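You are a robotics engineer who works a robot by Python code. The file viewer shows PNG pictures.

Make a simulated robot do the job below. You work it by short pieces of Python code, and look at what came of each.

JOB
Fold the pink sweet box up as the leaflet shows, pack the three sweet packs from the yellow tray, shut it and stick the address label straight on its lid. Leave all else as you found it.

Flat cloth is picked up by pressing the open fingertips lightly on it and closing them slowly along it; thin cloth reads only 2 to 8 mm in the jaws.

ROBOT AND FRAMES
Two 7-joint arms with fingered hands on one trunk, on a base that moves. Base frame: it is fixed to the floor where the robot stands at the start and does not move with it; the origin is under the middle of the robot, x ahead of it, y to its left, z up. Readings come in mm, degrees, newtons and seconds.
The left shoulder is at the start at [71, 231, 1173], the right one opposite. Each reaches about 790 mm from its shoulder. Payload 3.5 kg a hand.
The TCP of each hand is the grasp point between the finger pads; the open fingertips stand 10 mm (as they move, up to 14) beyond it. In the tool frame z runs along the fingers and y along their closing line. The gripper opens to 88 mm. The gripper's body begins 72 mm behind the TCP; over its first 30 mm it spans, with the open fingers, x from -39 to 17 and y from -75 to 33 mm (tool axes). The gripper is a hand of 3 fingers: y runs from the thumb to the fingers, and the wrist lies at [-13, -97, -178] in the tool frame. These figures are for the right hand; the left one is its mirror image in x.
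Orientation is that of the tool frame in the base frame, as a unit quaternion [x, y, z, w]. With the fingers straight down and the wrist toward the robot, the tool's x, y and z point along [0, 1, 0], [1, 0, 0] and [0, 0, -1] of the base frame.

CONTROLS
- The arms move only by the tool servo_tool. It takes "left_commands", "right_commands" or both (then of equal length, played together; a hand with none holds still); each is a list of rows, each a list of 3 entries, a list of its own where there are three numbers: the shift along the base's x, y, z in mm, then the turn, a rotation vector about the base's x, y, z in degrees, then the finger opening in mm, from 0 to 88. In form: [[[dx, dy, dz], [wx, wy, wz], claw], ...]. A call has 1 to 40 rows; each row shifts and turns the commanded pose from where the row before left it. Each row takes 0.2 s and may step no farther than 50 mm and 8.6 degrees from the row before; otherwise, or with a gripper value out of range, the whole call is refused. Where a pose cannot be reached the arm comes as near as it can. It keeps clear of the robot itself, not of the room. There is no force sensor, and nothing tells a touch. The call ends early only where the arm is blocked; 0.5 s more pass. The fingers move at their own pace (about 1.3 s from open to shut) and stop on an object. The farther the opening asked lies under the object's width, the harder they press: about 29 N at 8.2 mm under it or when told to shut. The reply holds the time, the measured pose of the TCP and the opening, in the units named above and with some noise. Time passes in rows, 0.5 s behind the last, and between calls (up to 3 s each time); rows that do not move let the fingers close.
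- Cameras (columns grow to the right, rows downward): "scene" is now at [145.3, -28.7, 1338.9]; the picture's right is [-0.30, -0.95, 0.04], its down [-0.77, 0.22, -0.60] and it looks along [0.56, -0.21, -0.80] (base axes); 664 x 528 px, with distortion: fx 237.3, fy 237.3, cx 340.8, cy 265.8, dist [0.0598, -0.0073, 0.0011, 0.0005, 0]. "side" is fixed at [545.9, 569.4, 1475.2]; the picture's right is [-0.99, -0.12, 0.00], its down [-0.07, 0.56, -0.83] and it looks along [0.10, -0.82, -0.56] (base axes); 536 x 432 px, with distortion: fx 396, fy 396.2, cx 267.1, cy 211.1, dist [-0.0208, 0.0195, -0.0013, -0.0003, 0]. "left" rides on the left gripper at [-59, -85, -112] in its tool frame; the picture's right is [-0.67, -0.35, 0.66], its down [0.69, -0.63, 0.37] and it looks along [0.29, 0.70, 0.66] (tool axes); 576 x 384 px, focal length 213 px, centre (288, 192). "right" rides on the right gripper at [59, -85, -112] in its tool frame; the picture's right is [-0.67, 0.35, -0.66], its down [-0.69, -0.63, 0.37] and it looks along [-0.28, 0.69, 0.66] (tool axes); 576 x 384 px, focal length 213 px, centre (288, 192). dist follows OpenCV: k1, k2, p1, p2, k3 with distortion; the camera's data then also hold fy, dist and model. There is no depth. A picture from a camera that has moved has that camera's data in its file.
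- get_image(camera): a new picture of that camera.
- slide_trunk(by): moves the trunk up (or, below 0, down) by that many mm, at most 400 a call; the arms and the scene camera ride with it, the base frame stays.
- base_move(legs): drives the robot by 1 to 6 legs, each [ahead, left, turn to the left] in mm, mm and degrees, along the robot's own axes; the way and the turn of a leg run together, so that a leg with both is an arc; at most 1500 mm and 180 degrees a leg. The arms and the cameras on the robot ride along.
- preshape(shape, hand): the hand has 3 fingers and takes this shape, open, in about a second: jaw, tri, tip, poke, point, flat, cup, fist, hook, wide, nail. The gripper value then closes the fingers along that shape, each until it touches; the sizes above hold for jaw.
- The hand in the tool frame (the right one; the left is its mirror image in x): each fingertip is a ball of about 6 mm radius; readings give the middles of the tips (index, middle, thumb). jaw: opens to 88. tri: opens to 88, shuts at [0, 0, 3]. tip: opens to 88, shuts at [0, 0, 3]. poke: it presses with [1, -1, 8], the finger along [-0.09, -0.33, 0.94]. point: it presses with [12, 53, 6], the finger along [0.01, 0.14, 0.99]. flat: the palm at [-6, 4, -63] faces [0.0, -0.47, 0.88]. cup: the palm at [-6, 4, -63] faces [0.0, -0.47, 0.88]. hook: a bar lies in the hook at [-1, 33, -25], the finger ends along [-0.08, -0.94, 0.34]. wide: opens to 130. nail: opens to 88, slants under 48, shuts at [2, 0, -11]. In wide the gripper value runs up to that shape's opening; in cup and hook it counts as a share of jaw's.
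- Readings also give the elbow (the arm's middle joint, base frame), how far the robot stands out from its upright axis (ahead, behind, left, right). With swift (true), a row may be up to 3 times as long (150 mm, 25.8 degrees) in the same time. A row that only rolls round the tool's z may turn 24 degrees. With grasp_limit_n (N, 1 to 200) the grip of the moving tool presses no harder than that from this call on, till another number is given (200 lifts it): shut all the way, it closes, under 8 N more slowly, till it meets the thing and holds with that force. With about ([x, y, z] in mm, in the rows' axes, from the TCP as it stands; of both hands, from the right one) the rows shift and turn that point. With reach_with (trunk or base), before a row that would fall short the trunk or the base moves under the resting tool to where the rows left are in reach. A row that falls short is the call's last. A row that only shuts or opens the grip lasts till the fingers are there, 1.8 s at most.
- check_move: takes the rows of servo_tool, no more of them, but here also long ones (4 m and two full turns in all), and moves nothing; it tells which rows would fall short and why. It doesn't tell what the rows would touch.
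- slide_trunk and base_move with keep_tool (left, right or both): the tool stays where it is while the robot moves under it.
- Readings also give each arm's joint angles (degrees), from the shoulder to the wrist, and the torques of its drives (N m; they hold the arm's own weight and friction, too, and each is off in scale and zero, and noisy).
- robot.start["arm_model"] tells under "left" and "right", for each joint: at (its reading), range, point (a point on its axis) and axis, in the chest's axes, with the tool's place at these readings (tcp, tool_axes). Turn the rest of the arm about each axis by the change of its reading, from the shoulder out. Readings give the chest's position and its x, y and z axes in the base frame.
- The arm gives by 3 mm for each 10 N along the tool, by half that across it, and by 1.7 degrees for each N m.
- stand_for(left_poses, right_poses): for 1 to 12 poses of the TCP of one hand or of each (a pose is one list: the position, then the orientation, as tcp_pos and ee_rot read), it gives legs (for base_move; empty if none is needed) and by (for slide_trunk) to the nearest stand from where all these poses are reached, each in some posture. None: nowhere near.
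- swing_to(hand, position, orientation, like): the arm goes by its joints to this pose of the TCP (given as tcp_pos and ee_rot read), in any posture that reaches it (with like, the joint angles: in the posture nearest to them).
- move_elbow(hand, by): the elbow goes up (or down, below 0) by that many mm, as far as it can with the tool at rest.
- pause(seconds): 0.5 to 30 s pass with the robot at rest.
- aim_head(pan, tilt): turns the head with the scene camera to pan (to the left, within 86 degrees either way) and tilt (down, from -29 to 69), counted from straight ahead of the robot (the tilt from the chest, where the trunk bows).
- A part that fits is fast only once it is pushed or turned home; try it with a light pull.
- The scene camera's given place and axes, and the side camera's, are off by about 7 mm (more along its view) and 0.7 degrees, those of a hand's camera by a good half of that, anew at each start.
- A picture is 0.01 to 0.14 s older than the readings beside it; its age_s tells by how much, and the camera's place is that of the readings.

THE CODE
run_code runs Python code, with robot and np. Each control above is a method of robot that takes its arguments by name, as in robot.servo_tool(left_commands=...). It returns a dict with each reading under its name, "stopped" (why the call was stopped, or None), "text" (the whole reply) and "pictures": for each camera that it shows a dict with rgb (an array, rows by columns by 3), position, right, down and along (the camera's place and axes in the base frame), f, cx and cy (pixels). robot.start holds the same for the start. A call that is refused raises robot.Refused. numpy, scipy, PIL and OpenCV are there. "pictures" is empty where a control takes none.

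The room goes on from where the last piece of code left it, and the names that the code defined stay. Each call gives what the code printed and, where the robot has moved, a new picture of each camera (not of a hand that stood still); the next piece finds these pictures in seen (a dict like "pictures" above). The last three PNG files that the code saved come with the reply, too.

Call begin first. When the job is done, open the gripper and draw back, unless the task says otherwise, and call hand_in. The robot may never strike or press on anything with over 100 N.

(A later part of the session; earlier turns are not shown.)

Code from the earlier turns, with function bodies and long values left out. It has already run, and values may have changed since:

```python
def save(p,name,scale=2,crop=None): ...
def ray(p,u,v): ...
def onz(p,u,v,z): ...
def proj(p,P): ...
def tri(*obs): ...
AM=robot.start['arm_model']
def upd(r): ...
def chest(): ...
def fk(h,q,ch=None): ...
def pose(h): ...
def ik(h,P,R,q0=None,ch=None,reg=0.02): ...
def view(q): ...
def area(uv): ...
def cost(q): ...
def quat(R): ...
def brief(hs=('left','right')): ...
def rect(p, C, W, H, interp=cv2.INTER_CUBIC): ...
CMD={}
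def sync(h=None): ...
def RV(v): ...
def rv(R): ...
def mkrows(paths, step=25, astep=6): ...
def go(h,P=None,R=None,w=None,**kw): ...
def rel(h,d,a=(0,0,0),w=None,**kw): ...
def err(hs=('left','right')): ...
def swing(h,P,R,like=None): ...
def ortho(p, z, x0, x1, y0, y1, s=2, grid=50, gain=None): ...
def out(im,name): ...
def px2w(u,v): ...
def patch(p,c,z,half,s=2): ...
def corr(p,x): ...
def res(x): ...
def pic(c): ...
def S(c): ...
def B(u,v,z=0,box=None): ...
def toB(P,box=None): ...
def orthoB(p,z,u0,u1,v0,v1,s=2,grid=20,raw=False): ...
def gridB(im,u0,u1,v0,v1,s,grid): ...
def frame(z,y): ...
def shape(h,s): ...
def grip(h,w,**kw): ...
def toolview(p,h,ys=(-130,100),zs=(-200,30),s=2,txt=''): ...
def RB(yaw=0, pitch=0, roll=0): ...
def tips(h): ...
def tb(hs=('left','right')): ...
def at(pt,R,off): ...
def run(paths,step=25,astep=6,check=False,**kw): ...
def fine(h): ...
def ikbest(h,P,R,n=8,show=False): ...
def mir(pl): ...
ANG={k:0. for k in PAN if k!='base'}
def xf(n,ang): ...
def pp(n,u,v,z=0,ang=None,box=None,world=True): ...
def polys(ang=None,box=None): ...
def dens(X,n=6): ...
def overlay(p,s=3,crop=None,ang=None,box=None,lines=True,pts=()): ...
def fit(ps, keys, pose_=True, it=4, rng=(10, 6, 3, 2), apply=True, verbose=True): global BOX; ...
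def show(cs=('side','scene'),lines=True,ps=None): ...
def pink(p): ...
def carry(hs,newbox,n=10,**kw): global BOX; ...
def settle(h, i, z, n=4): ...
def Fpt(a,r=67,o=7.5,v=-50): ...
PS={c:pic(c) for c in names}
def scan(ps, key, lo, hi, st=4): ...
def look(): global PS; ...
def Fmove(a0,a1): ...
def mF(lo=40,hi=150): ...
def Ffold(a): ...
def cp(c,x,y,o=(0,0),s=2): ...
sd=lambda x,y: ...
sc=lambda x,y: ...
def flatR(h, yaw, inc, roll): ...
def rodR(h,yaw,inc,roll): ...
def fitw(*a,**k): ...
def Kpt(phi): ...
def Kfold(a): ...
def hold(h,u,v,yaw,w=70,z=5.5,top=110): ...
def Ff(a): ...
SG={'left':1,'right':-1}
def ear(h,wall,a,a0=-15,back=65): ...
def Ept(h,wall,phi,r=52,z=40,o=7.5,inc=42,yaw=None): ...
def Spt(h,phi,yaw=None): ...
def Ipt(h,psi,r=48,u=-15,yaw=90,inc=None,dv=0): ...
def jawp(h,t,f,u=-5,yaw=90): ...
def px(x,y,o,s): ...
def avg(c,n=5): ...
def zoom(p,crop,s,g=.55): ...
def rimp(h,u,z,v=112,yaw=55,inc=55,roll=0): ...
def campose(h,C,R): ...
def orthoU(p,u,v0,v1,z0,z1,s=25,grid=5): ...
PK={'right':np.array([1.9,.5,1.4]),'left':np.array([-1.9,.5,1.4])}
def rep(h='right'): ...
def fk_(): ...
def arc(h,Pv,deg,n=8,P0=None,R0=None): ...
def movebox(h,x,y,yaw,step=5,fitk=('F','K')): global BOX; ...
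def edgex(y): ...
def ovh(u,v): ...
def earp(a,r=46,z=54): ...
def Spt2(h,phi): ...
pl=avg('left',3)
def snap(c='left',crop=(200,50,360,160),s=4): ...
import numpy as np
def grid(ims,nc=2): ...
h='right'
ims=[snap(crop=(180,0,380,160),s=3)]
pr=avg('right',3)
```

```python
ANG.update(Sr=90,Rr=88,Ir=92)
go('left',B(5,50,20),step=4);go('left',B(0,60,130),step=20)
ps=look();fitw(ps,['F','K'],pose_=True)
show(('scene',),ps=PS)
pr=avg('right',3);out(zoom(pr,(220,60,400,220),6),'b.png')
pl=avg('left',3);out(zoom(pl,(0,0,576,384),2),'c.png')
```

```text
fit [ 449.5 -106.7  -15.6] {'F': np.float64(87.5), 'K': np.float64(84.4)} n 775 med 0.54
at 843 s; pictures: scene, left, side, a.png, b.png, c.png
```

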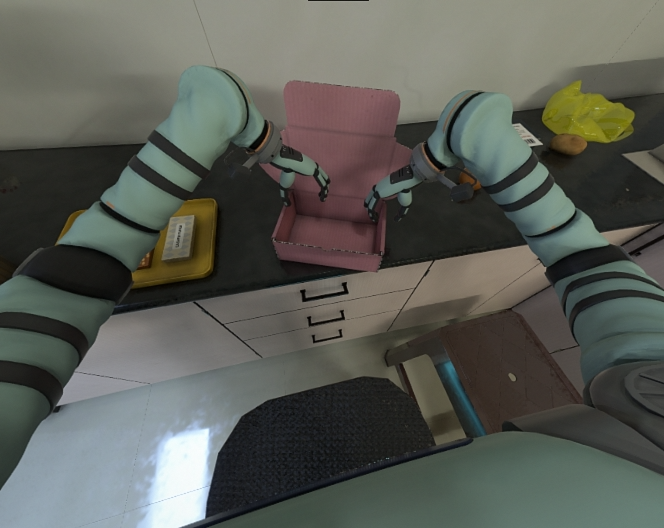

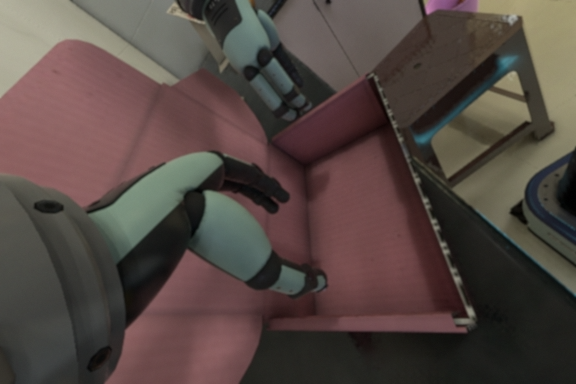

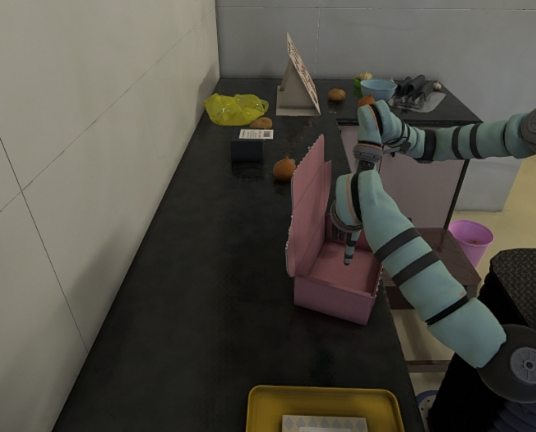

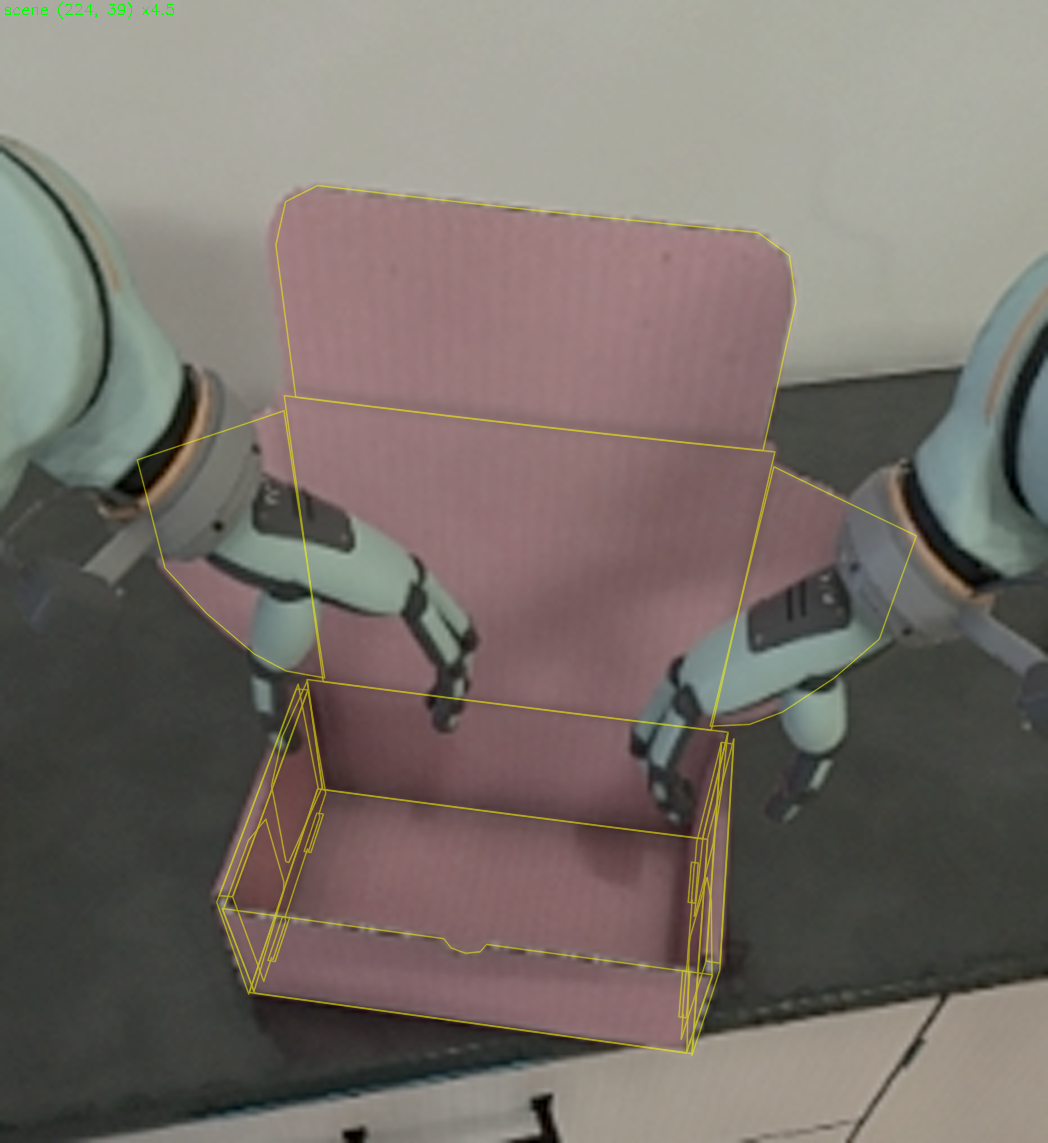

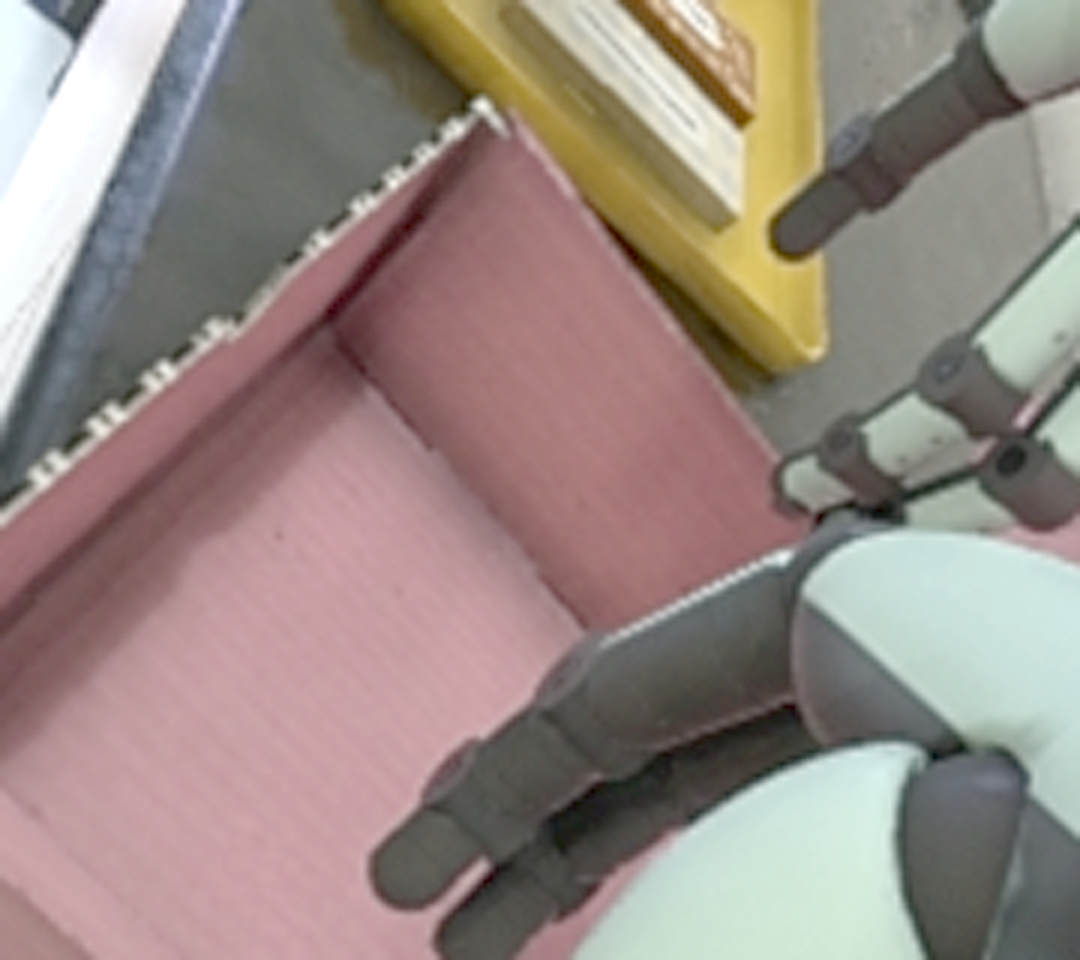

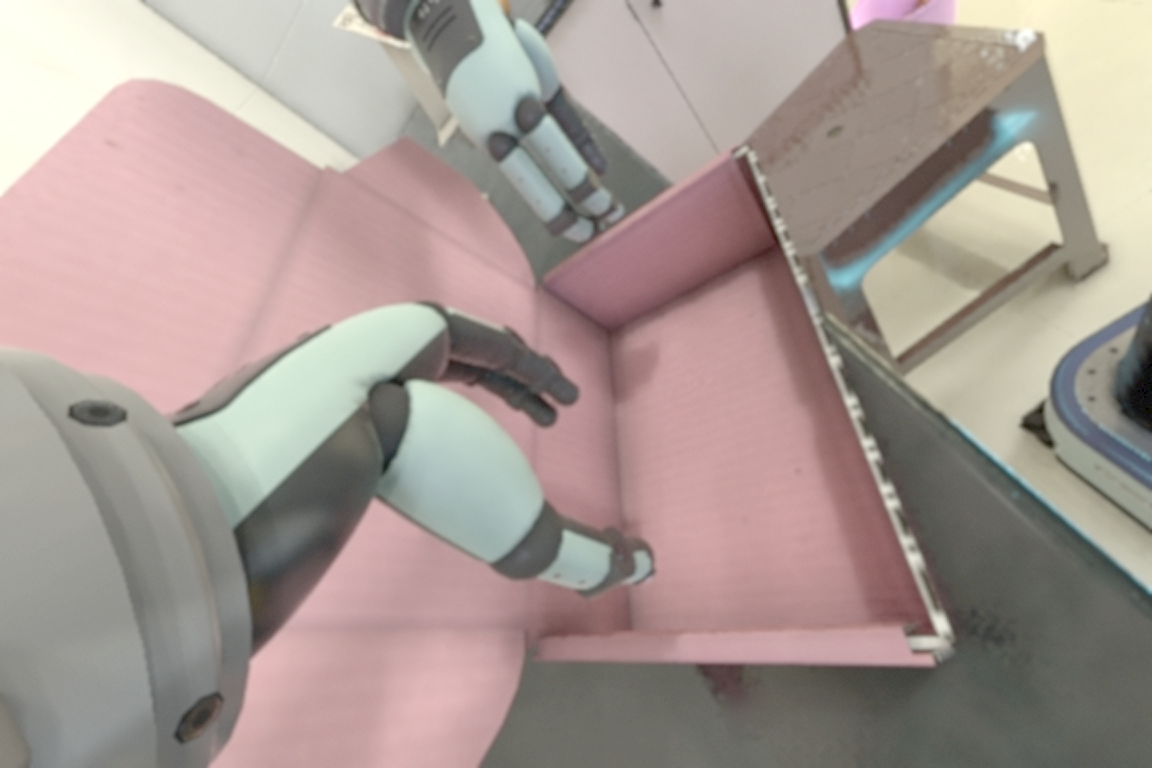

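```python
BOX=[450,-106.3,-15.4];ANG['F']=86
def wallpose(h,z=40,u=-8,w=30,pitch=0,box=None):
    global BOX
    old=BOX
    if box is not None: BOX=box
    s=SG[h];R=RB(-s*90,pitch);P=B(u,s*115,z)
    BOX=old
    return P,R,w
for bx in ([450,-106.3,-15.4],[470,-90,-5],[480,-80,4.65],[480,-60,4.65]):
    for h in ('left','right'):
        for z in (40,110):
            P,R,w=wallpose(h,z=z,box=bx);q,e=ik(h,P,R);print(bx,h,z,q.round(0),round(e,1))
print(AM['left']['range'])
```

```text
[450, -106.3, -15.4] left 40 [  68.   18.  -31.   62.  117. -112.  -32.] 0.0
[450, -106.3, -15.4] left 110 [  74.   21.  -31.   65.  125. -118.  -22.] 0.0
[450, -106.3, -15.4] right 40 [  33.   44.  -12.  110.  106. -103.    2.] 0.0
[450, -106.3, -15.4] right 110 [  41.   50.  -12.  113.  116. -107.   11.] 0.0
[470, -90, -5] left 40 [  63.   23.  -31.   70.  112. -106.  -24.] 0.0
[470, -90, -5] left 110 [  70.   26.  -31.   73.  120. -112.  -15.] 0.0
[470, -90, -5] right 40 [  42.   40.  -15.   95.  112. -108.  -10.] 0.0
[470, -90, -5] right 110 [  49.   45.  -15.   98.  122. -113.   -1.] 0.0
[480, -80, 4.65] left 40 [  59.   26.  -31.   80.  107. -100.  -15.] 0.0
[480, -80, 4.65] left 110 [  66.   30.  -31.   82.  115. -106.   -6.] 0.0
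[480, -80, 4.65] right 40 [  49.   36.  -16.   82.  117. -115.  -20.] 0.0
[480, -80, 4.65] right 110 [  56.   41.  -17.   85.  127. -120.  -10.] 0.0
[480, -60, 4.65] left 40 [  58.   28.  -30.   80.  109. -102.  -16.] 0.0
[480, -60, 4.65] left 110 [  65.   32.  -30.   83.  117. -107.   -7.] 0.0
[480, -60, 4.65] right 40 [  51.   35.  -18.   82.  116. -114.  -19.] 0.0
[480, -60, 4.65] right 110 [  57.   39.  -18.   85.  125. -119.   -9.] 0.0
[[-66.0, 170.0], [-23.0, 147.0], [-147.0, 147.0], [2.0, 144.0], [-164.0, 164.0], [-164.0, 164.0], [-172.0, 172.0]]
at 843 s; pictures: none, as the robot has not moved
```

```python
run({h:[wallpose(h,z=115,w=36)] for h in ('left','right')},step=15)
fine('left');fine('right')
run({h:[wallpose(h,z=40,w=36)] for h in ('left','right')},step=10)
tb();ps=look();fitw(ps,['F','K'],pose_=True,apply=False)
out(zoom(PS['scene'],(240,130,460,290),5),'a.png')
```

```text
left tipsB [[-14.1, 90.7, 35.2], [0.4, 91.3, 36.8], [-8.1, 139.6, 37.6]] dev [-0.2  0.  -0.6] [-0.2  0.  -0.1] w 34.3 q [  68.   19.  -32.   62.  118. -111.  -32.] elb [ 258.  232. 1019.]
right tipsB [[-14.1, -93.0, 37.4], [-0.2, -93.1, 36.9], [-9.2, -140.4, 38.8]] dev [-1.5 -2.1  0.7] [ 0.1 -0.   0.1] w 35.6 q [  32.   44.  -11.  111.  106. -104.    3.] elb [ 182. -463.  954.]
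fit [ 450.2 -105.9  -15.7] {'F': np.float64(87.6), 'K': np.float64(84.5)} n 832 med 0.62
at 848 s; pictures: scene, right, left, side, a.png
```

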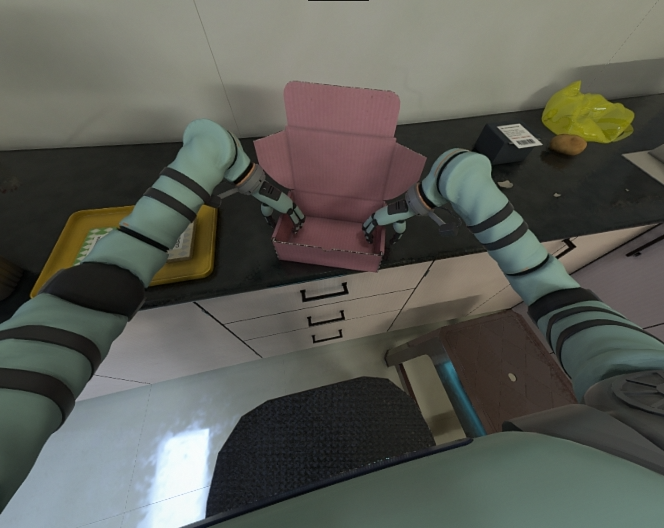

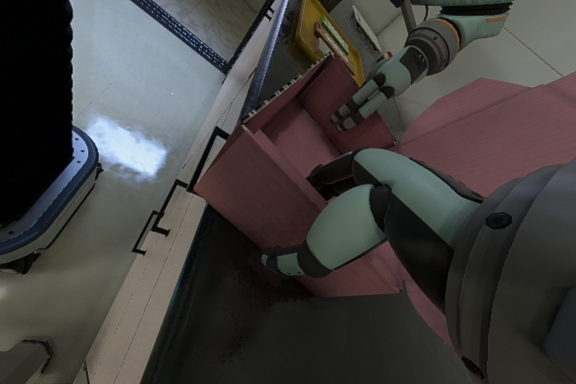

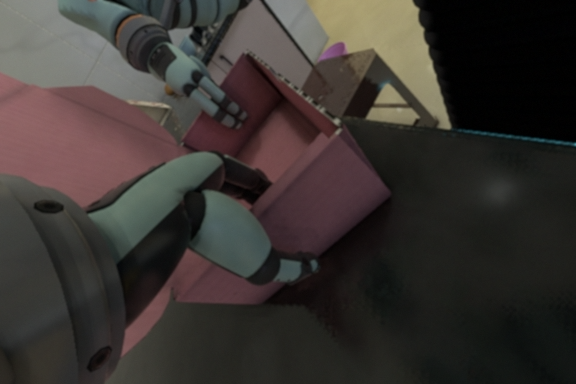

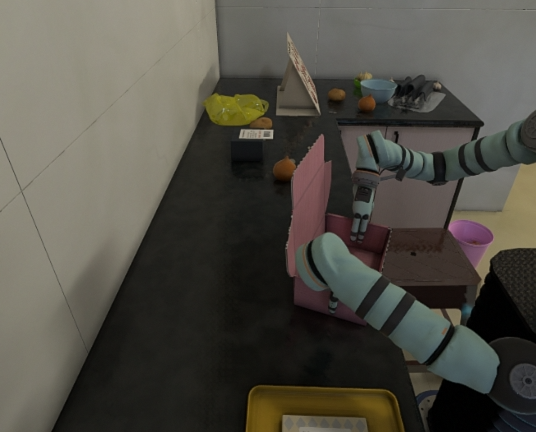

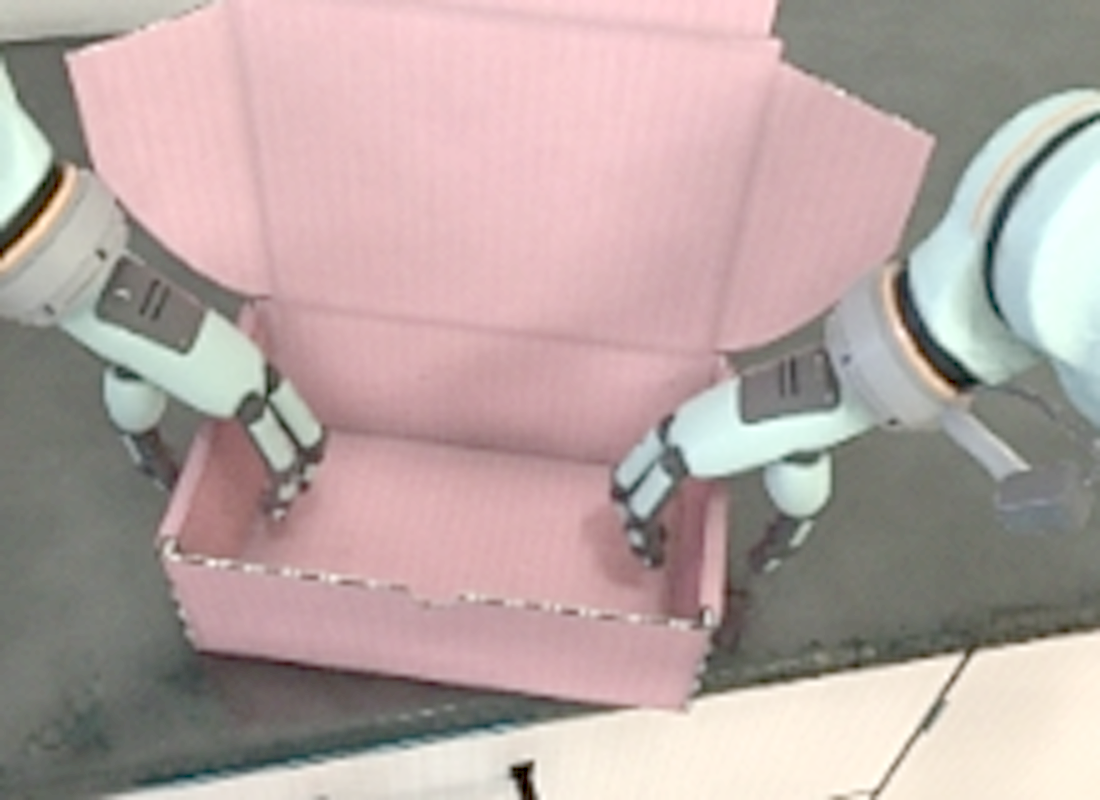

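```python
fine('left');fine('right')
def grip2(w,**kw):
    for h in ('left','right'): CMD[h][2]=float(w)
    return upd(robot.servo_tool(left_commands=[[[0,0,0],[0,0,0],float(w)]],right_commands=[[[0,0,0],[0,0,0],float(w)]],**kw))
grip2(0,grasp_limit_n=6);upd(robot.pause(seconds=0.8));tb()
def move2(x,y,yaw,step=5):
    global BOX
    C=np.array([BOX[0],BOX[1],0]);d=np.array([x-BOX[0],y-BOX[1],0]);a=yaw-BOX[2];n=max(2,int(max(np.linalg.norm(d)/8,abs(a)/2)))
    paths={}
    for h in ('left','right'):
        P0,R0=CMD[h][0],CMD[h][1]
        paths[h]=[(C+d*k/n+RV([0,0,a*k/n])@(P0-C),RV([0,0,a*k/n])@R0,None) for k in range(1,n+1)]
    run(paths,step=step,astep=2);BOX=[x,y,yaw]
move2(475,-75,4.65)
tb();ps=look();fitw(ps,['F','K'],pose_=True)
show(('scene',),ps=PS)
```

```text
left tipsB [[-12.4, 108.5, 36.8], [1.1, 109.3, 37.6], [-7.2, 127.1, 37.1]] dev [ 0.3 -0.3  0.5] [ 0.2 -0.   0.6] w 1.7 q [  68.   20.  -33.   63.  117. -111.  -31.] elb [ 259.  233. 1022.]
right tipsB [[-13.6, -104.9, 35.9], [0.3, -103.7, 36.1], [-8.7, -122.5, 37.7]] dev [-0.7  0.3 -0.4] [0.1 0.1 0.1] w 6.8 q [  33.   43.  -12.  111.  106. -104.    3.] elb [ 182. -463.  952.]
left tipsB [[-12.6, 110.0, 35.8], [1.7, 109.7, 36.5], [-7.0, 127.6, 38.7]] dev [0.8 0.8 0.3] [0.2 0.  0.1] w 2.0 q [  58.   27.  -30.   82.  108. -102.  -14.] elb [224. 282. 991.]
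right tipsB [[-11.1, -105.0, 35.3], [0.7, -104.0, 35.6], [-8.1, -121.4, 36.9]] dev [-0.   1.4 -1.2] [-0.   0.1 -0.4] w 7.1 q [  49.   36.  -17.   84.  117. -114.  -18.] elb [ 250. -408.  981.]
fit [478.8 -72.4   4.1] {'F': np.float64(84.7), 'K': np.float64(85.6)} n 851 med 0.75
at 857 s; pictures: scene, right, left, side, a.png
```

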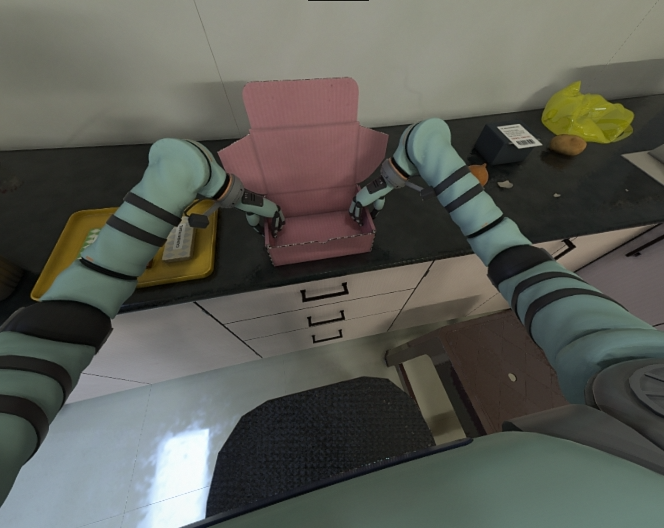

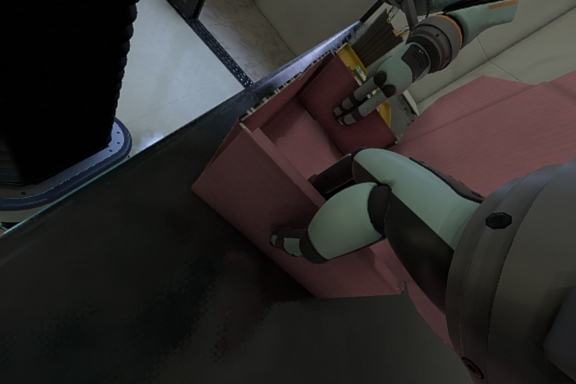

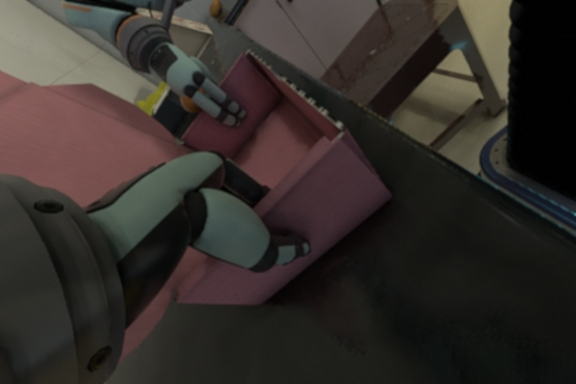

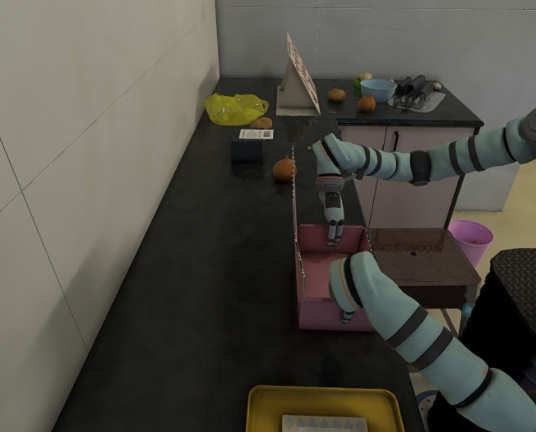

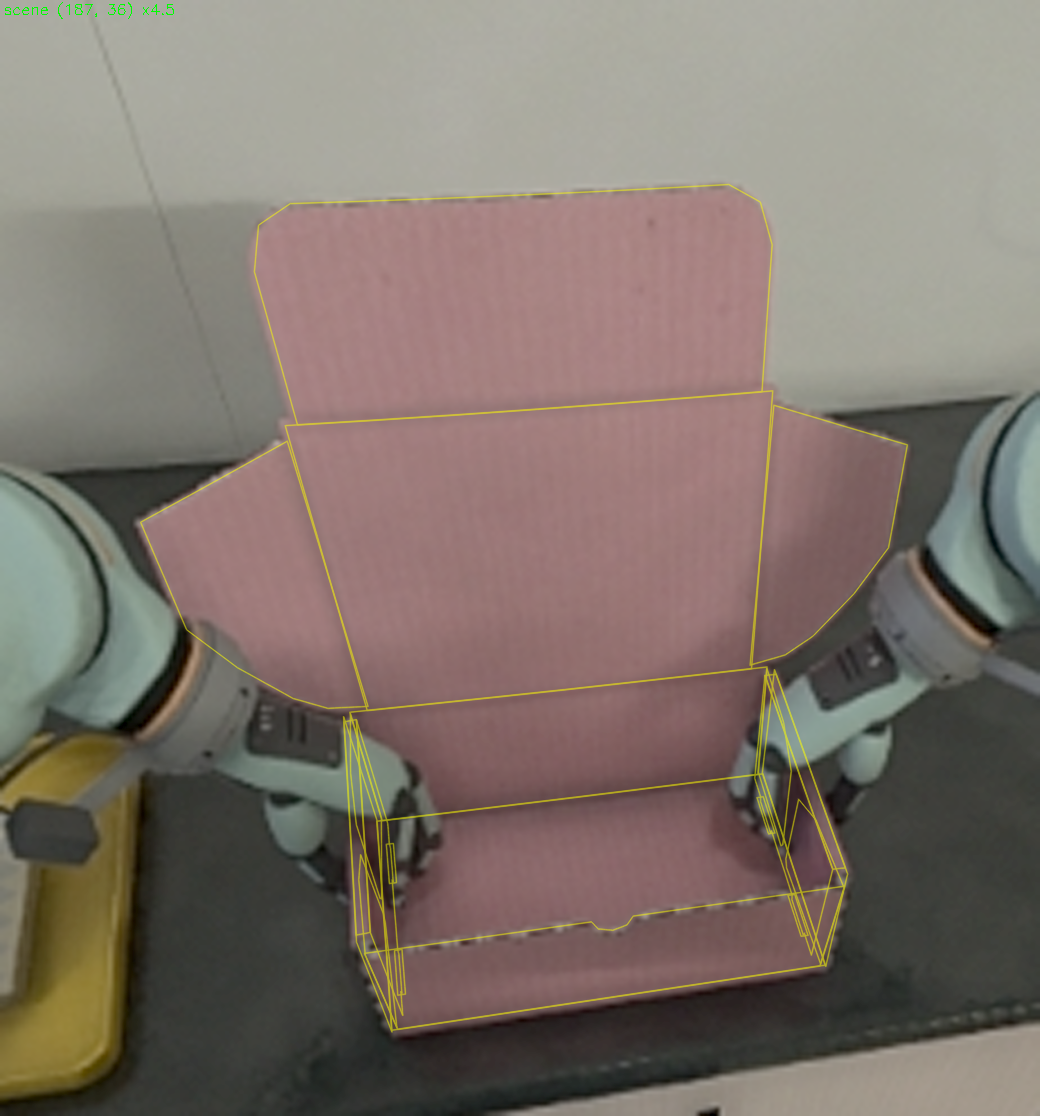

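```python
grip2(0,grasp_limit_n=15)
run({h:[(CMD[h][0]+[0,0,-6],None,None)] for h in ('left','right')},step=2);tb()
grip2(10);tb()
run({h:[(CMD[h][0]+[0,0,-4],None,None)] for h in ('left','right')},step=2);tb()
for w in (15,22,34): grip2(w);tb()
pl=avg('left',3);pr=avg('right',3)
out(zoom(pl,(200,30,400,230),5),'a.png');out(zoom(pr,(190,30,420,230),5),'b.png')
```

```text
left tipsB [[-19.3, 108.4, 34.3], [-3.3, 107.0, 36.3], [-13.7, 124.0, 37.1]] dev [0.  0.5 4.6] [ 0.1 -0.1  0.1] w 1.4 q [  58.   27.  -30.   81.  107. -102.  -14.] elb [225. 286. 994.]
right tipsB [[-17.7, -106.7, 33.5], [-0.8, -106.8, 35.6], [-10.2, -123.6, 35.6]] dev [0.3 1.9 3.8] [ 0.1 -0.1 -0.5] w 6.2 q [  49.   36.  -17.   84.  116. -113.  -19.] elb [ 250. -406.  980.]
left tipsB [[-17.9, 106.4, 30.8], [-2.0, 104.3, 32.5], [-12.1, 127.7, 33.2]] dev [1.  1.7 1.7] [0.2 0.1 0.1] w 5.8 q [  58.   27.  -30.   82.  107. -102.  -14.] elb [225. 279. 992.]
right tipsB [[-18.1, -103.6, 28.9], [-1.2, -103.4, 30.5], [-10.9, -125.3, 30.5]] dev [-0.5  2.5 -0.9] [ 0.   0.  -0.5] w 9.4 q [  49.   36.  -17.   84.  116. -113.  -19.] elb [ 247. -406.  981.]
left tipsB [[-17.8, 105.3, 26.3], [-1.6, 105.0, 27.3], [-11.7, 127.0, 28.8]] dev [1.5 2.3 0.5] [0.2 0.1 0.1] w 7.5 q [  57.   27.  -30.   81.  106. -101.  -15.] elb [221. 280. 986.]
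right tipsB [[-16.1, -105.8, 26.4], [0.6, -104.6, 27.7], [-9.1, -126.5, 27.7]] dev [1.3 1.3 0.3] [ 0.   0.  -0.5] w 10.9 q [  48.   36.  -17.   84.  116. -113.  -20.] elb [ 250. -406.  978.]
left tipsB [[-16.3, 101.2, 25.6], [-3.0, 101.7, 27.6], [-11.5, 129.6, 28.9]] dev [1.6 2.5 0.4] [0.2 0.1 0.1] w 15.3 q [  57.   27.  -30.   81.  106. -101.  -15.] elb [221. 280. 986.]
right tipsB [[-15.1, -102.6, 26.4], [-0.4, -104.3, 26.9], [-9.4, -129.3, 27.5]] dev [1.3 1.3 0.2] [ 0.   0.  -0.5] w 15.4 q [  48.   36.  -17.   84.  116. -113.  -20.] elb [ 250. -406.  978.]
left tipsB [[-16.5, 97.6, 26.0], [-2.1, 97.9, 27.3], [-11.5, 133.4, 28.3]] dev [1.6 2.4 0.3] [0.2 0.1 0.1] w 21.4 q [  57.   27.  -30.   81.  106. -101.  -15.] elb [221. 280. 986.]
right tipsB [[-14.6, -99.2, 26.8], [0.4, -100.3, 26.7], [-8.7, -133.9, 27.2]] dev [1.3 1.3 0.1] [ 0.   0.  -0.5] w 18.6 q [  48.   36.  -17.   84.  116. -113.  -20.] elb [ 250. -406.  978.]
left tipsB [[-16.4, 91.7, 25.7], [-2.1, 92.5, 27.8], [-12.0, 138.1, 28.2]] dev [1.6 2.4 0.3] [0.2 0.1 0.1] w 33.1 q [  57.   27.  -30.   81.  106. -101.  -15.] elb [221. 280. 986.]
right tipsB [[-14.2, -92.9, 25.4], [0.4, -92.9, 26.5], [-9.6, -138.8, 26.8]] dev [1.3 1.3 0.1] [ 0.   0.  -0.5] w 31.0 q [  48.   36.  -17.   84.  116. -113.  -20.] elb [ 250. -406.  978.]
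at 864 s; pictures: scene, right, left, side, a.png, b.png
```

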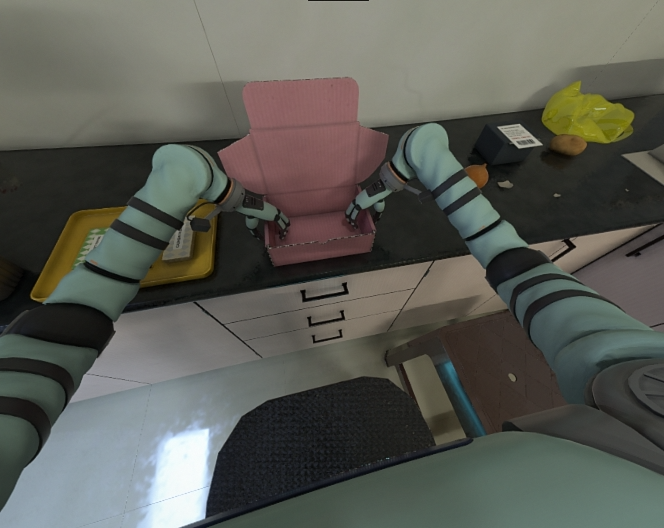

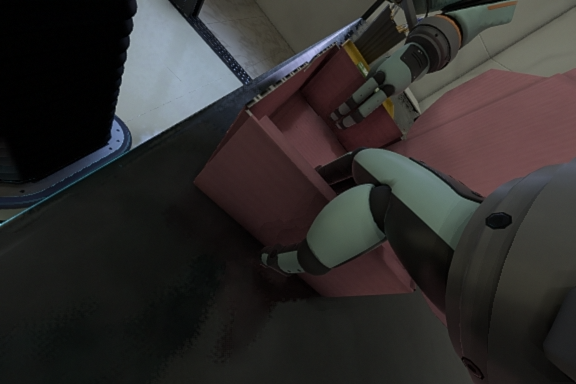

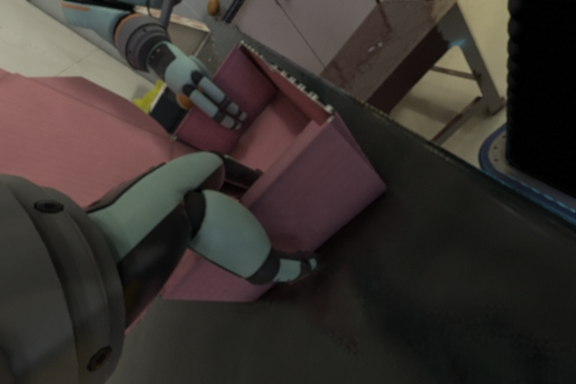

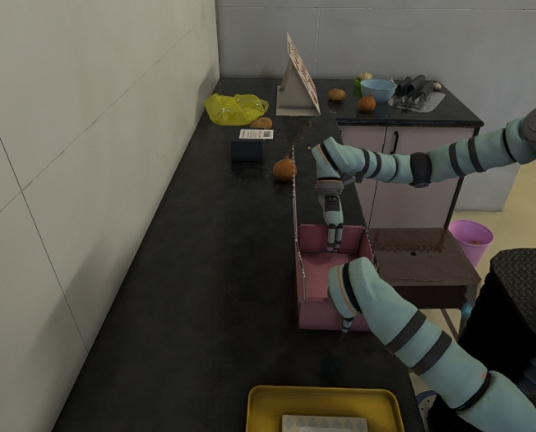

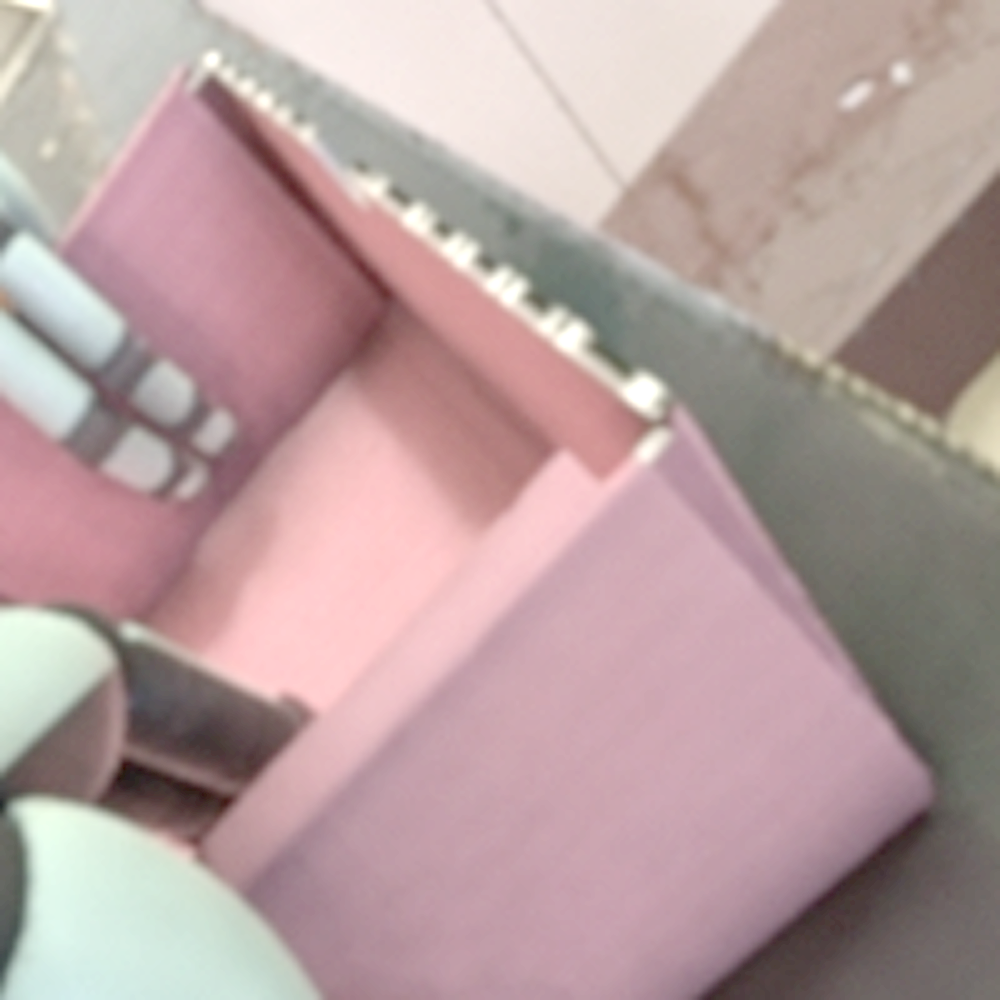

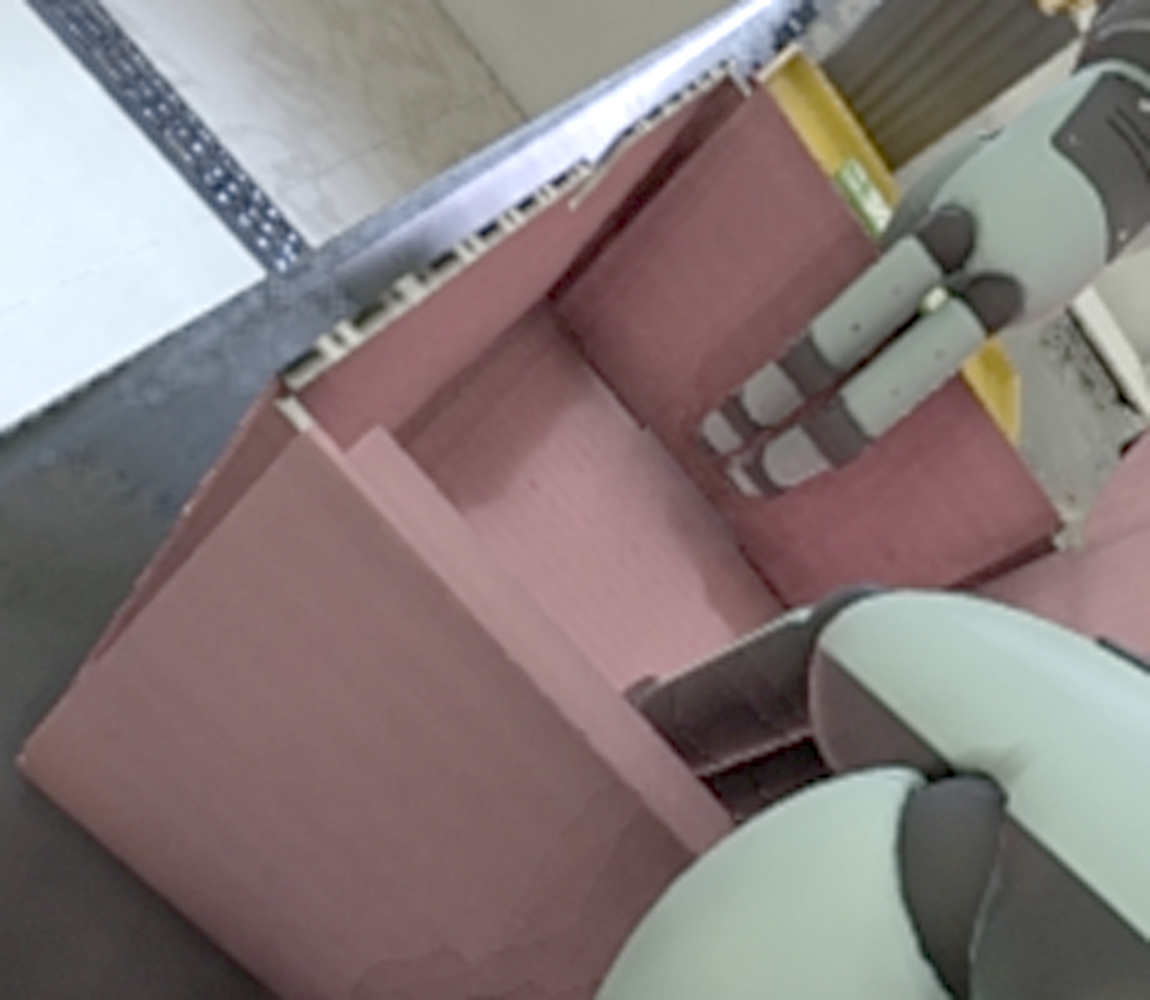

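```python
BOX=[477,-72.6,4.4]
h='left'
ims=[]
def snapr(): return zoom(avg('right',4),(285,75,365,165),7)
go(h,B(-5,119,112),RB(-90),step=10);grip(h,0,grasp_limit_n=25);fine(h)
ims.append(snapr())
for z in (92,88,85,82):
    go(h,B(-5,119,z),step=3);tb([h])
    if z in (88,82): ims.append(snapr())
go(h,B(-5,119,92),step=1);go(h,B(-5,119,115),step=8);ims.append(snapr())
out(grid(ims),'a.png')
```

```text
left tipsB [[-9.6, 124.3, 88.8], [6.4, 118.9, 87.5], [-3.4, 113.3, 92.1]] dev [ 0.2  1.6 -2.3] [ 0.2 -0.1 -0.3] w 0.1 q [  63.   30.  -29.   83.  114. -106.   -8.] elb [ 240.  292. 1021.]
left tipsB [[-9.6, 123.0, 86.5], [6.4, 117.6, 85.2], [-3.4, 112.0, 89.8]] dev [ 0.2  0.3 -0.6] [ 0.2 -0.1 -0.3] w 0.1 q [  63.   30.  -29.   83.  114. -106.   -9.] elb [ 239.  291. 1020.]
left tipsB [[-9.4, 121.4, 85.6], [6.2, 118.3, 86.1], [-3.1, 110.4, 88.9]] dev [ 0.5 -1.3  1.5] [ 0.1 -0.5 -0.2] w 0.1 q [  63.   30.  -29.   82.  113. -106.   -9.] elb [ 238.  290. 1021.]
left tipsB [[-9.2, 121.5, 85.4], [6.4, 118.3, 85.9], [-2.9, 110.5, 88.7]] dev [ 0.7 -1.2  4.3] [ 0.  -0.5 -0.2] w 0.1 q [  63.   30.  -29.   82.  113. -106.  -10.] elb [ 238.  290. 1021.]
at 875 s; pictures: scene, left, side, a.png
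```

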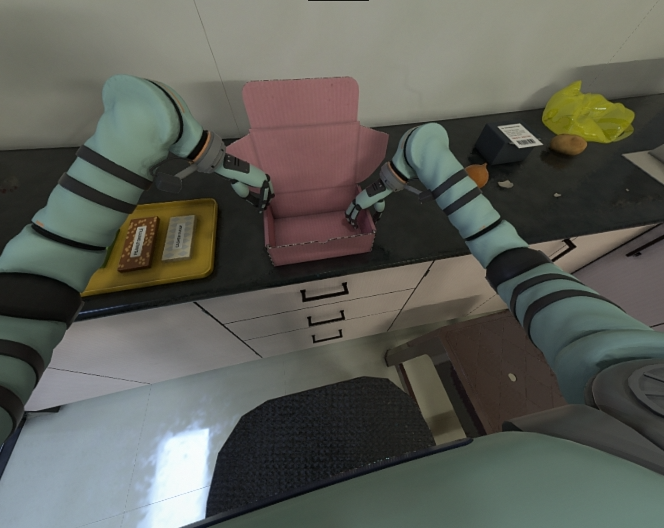

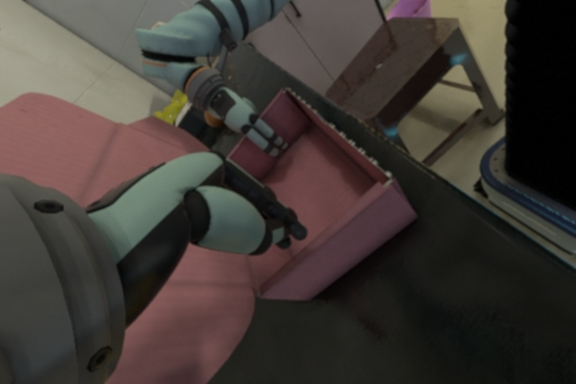

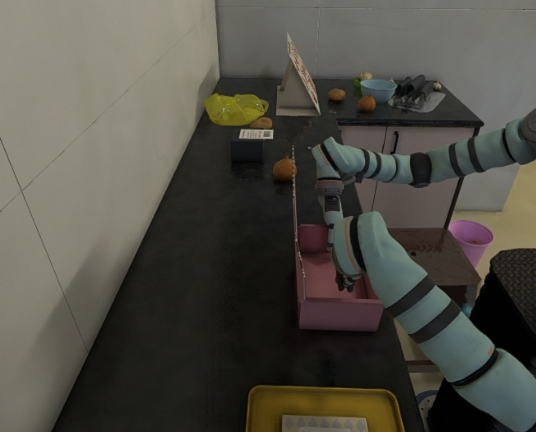

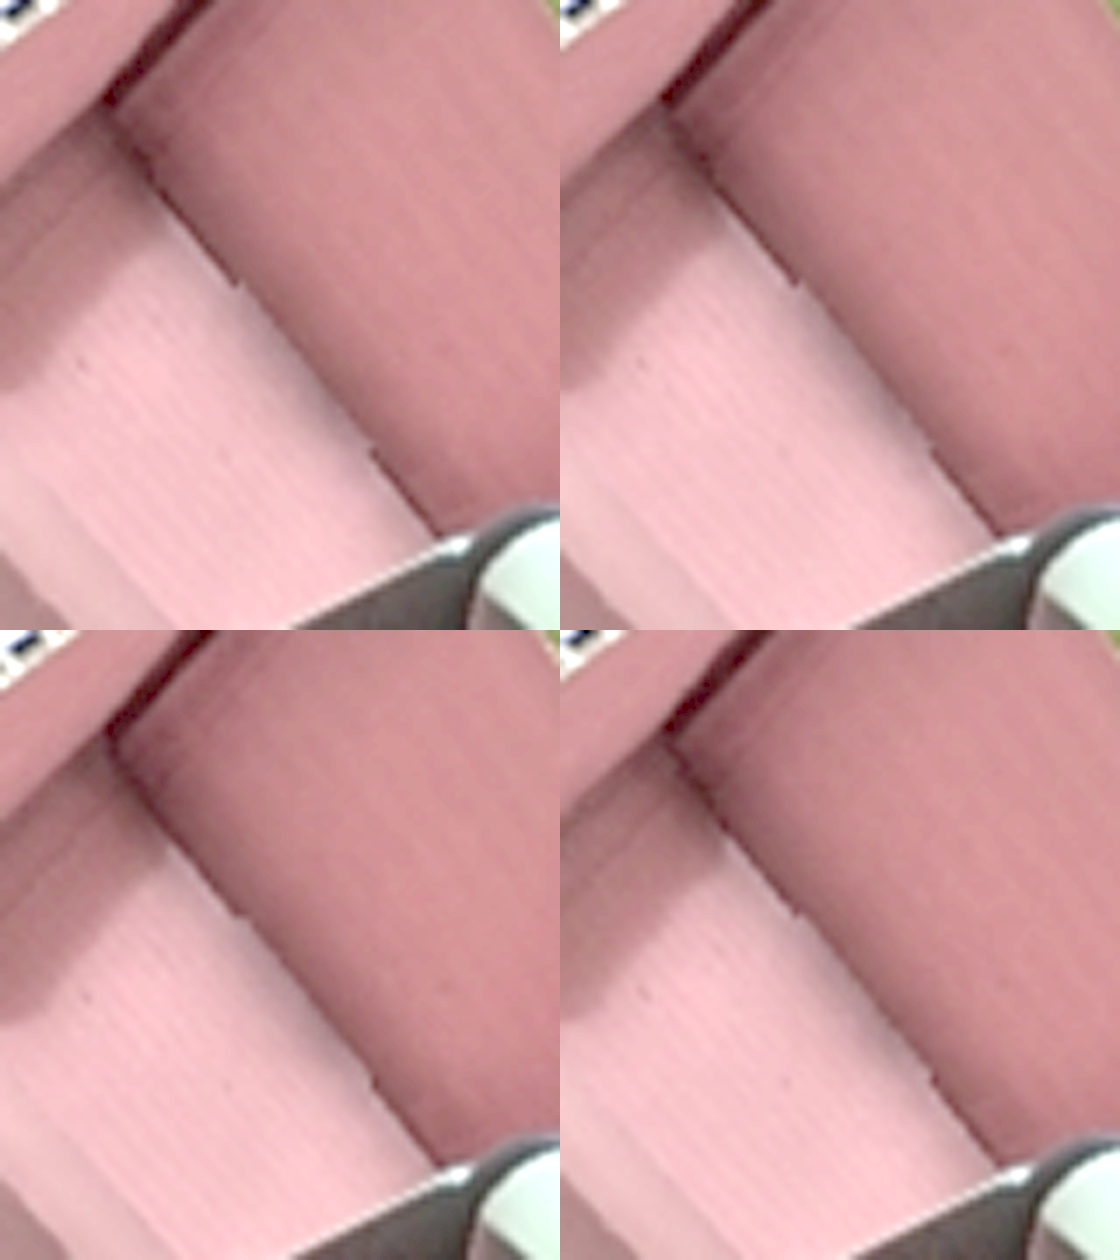

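```python
h='left'
go(h,B(-10,119,135));shape(h,'poke');grip(h,0)
print(PK)
R=RB(-75,19,0)
go(h,*at(B(-8,113,105),R,PK[h]));fine(h);tb([h])
ims=[snapr()]
for z in (90,86,83,80,78):
    go(h,*at(B(-8,113,z),R,PK[h]),step=3);tb([h])
    if z in (83,78): ims.append(snapr())
pl=avg('left',2)
go(h,*at(B(-8,113,90),R,PK[h]),step=1);go(h,*at(B(-8,113,115),R,PK[h]),step=8);ims.append(snapr())
out(grid(ims),'a.png');out(zoom(pl,(200,130,420,310),4),'b.png')
```

```text
{'right': array([1.9, 0.5, 1.4]), 'left': array([-1.9,  0.5,  1.4])}
left tipsB [[-9.0, 115.6, 103.4], [-4.5, 131.7, 142.2], [-16.0, 126.8, 137.5]] dev [-0.9  1.1 -0.5] [-0.1 -0.1  0.2] w 0.1 q [ 49.  29. -18.  96. 103. -88.  -7.] elb [194. 303. 968.]
left tipsB [[-8.3, 114.3, 88.1], [-3.7, 130.5, 126.9], [-15.2, 125.6, 122.2]] dev [-0.1 -0.1 -0.8] [-0.1 -0.   0.1] w 0.1 q [ 48.  29. -18.  95. 102. -87.  -9.] elb [186. 307. 957.]
left tipsB [[-7.9, 115.3, 85.5], [-3.3, 131.4, 124.3], [-14.8, 126.5, 119.6]] dev [0.3 0.8 0.6] [-0.1 -0.1  0.2] w 0.1 q [ 48.  28. -18.  95. 102. -87. -10.] elb [184. 302. 956.]
left tipsB [[-7.8, 112.9, 82.5], [-4.5, 131.6, 121.6], [-16.0, 126.7, 116.9]] dev [-0.9  1.   0.9] [-0.1 -0.1  0.2] w 0.1 q [ 47.  28. -18.  95. 102. -87. -10.] elb [188. 304. 953.]
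left tipsB [[-7.8, 112.9, 82.0], [-4.6, 131.7, 121.1], [-16.1, 126.8, 116.4]] dev [-0.9  1.   3.4] [-0.2 -0.3  0.3] w 0.1 q [ 47.  28. -18.  94. 102. -87. -10.] elb [186. 303. 956.]
left tipsB [[-8.2, 112.8, 82.0], [-4.2, 130.9, 121.9], [-15.7, 125.9, 117.2]] dev [-0.5  0.2  6.2] [-0.2 -0.3  0.3] w 0.1 q [ 47.  28. -18.  94. 102. -87. -10.] elb [186. 304. 954.]
at 888 s; pictures: scene, left, side, a.png, b.png
```

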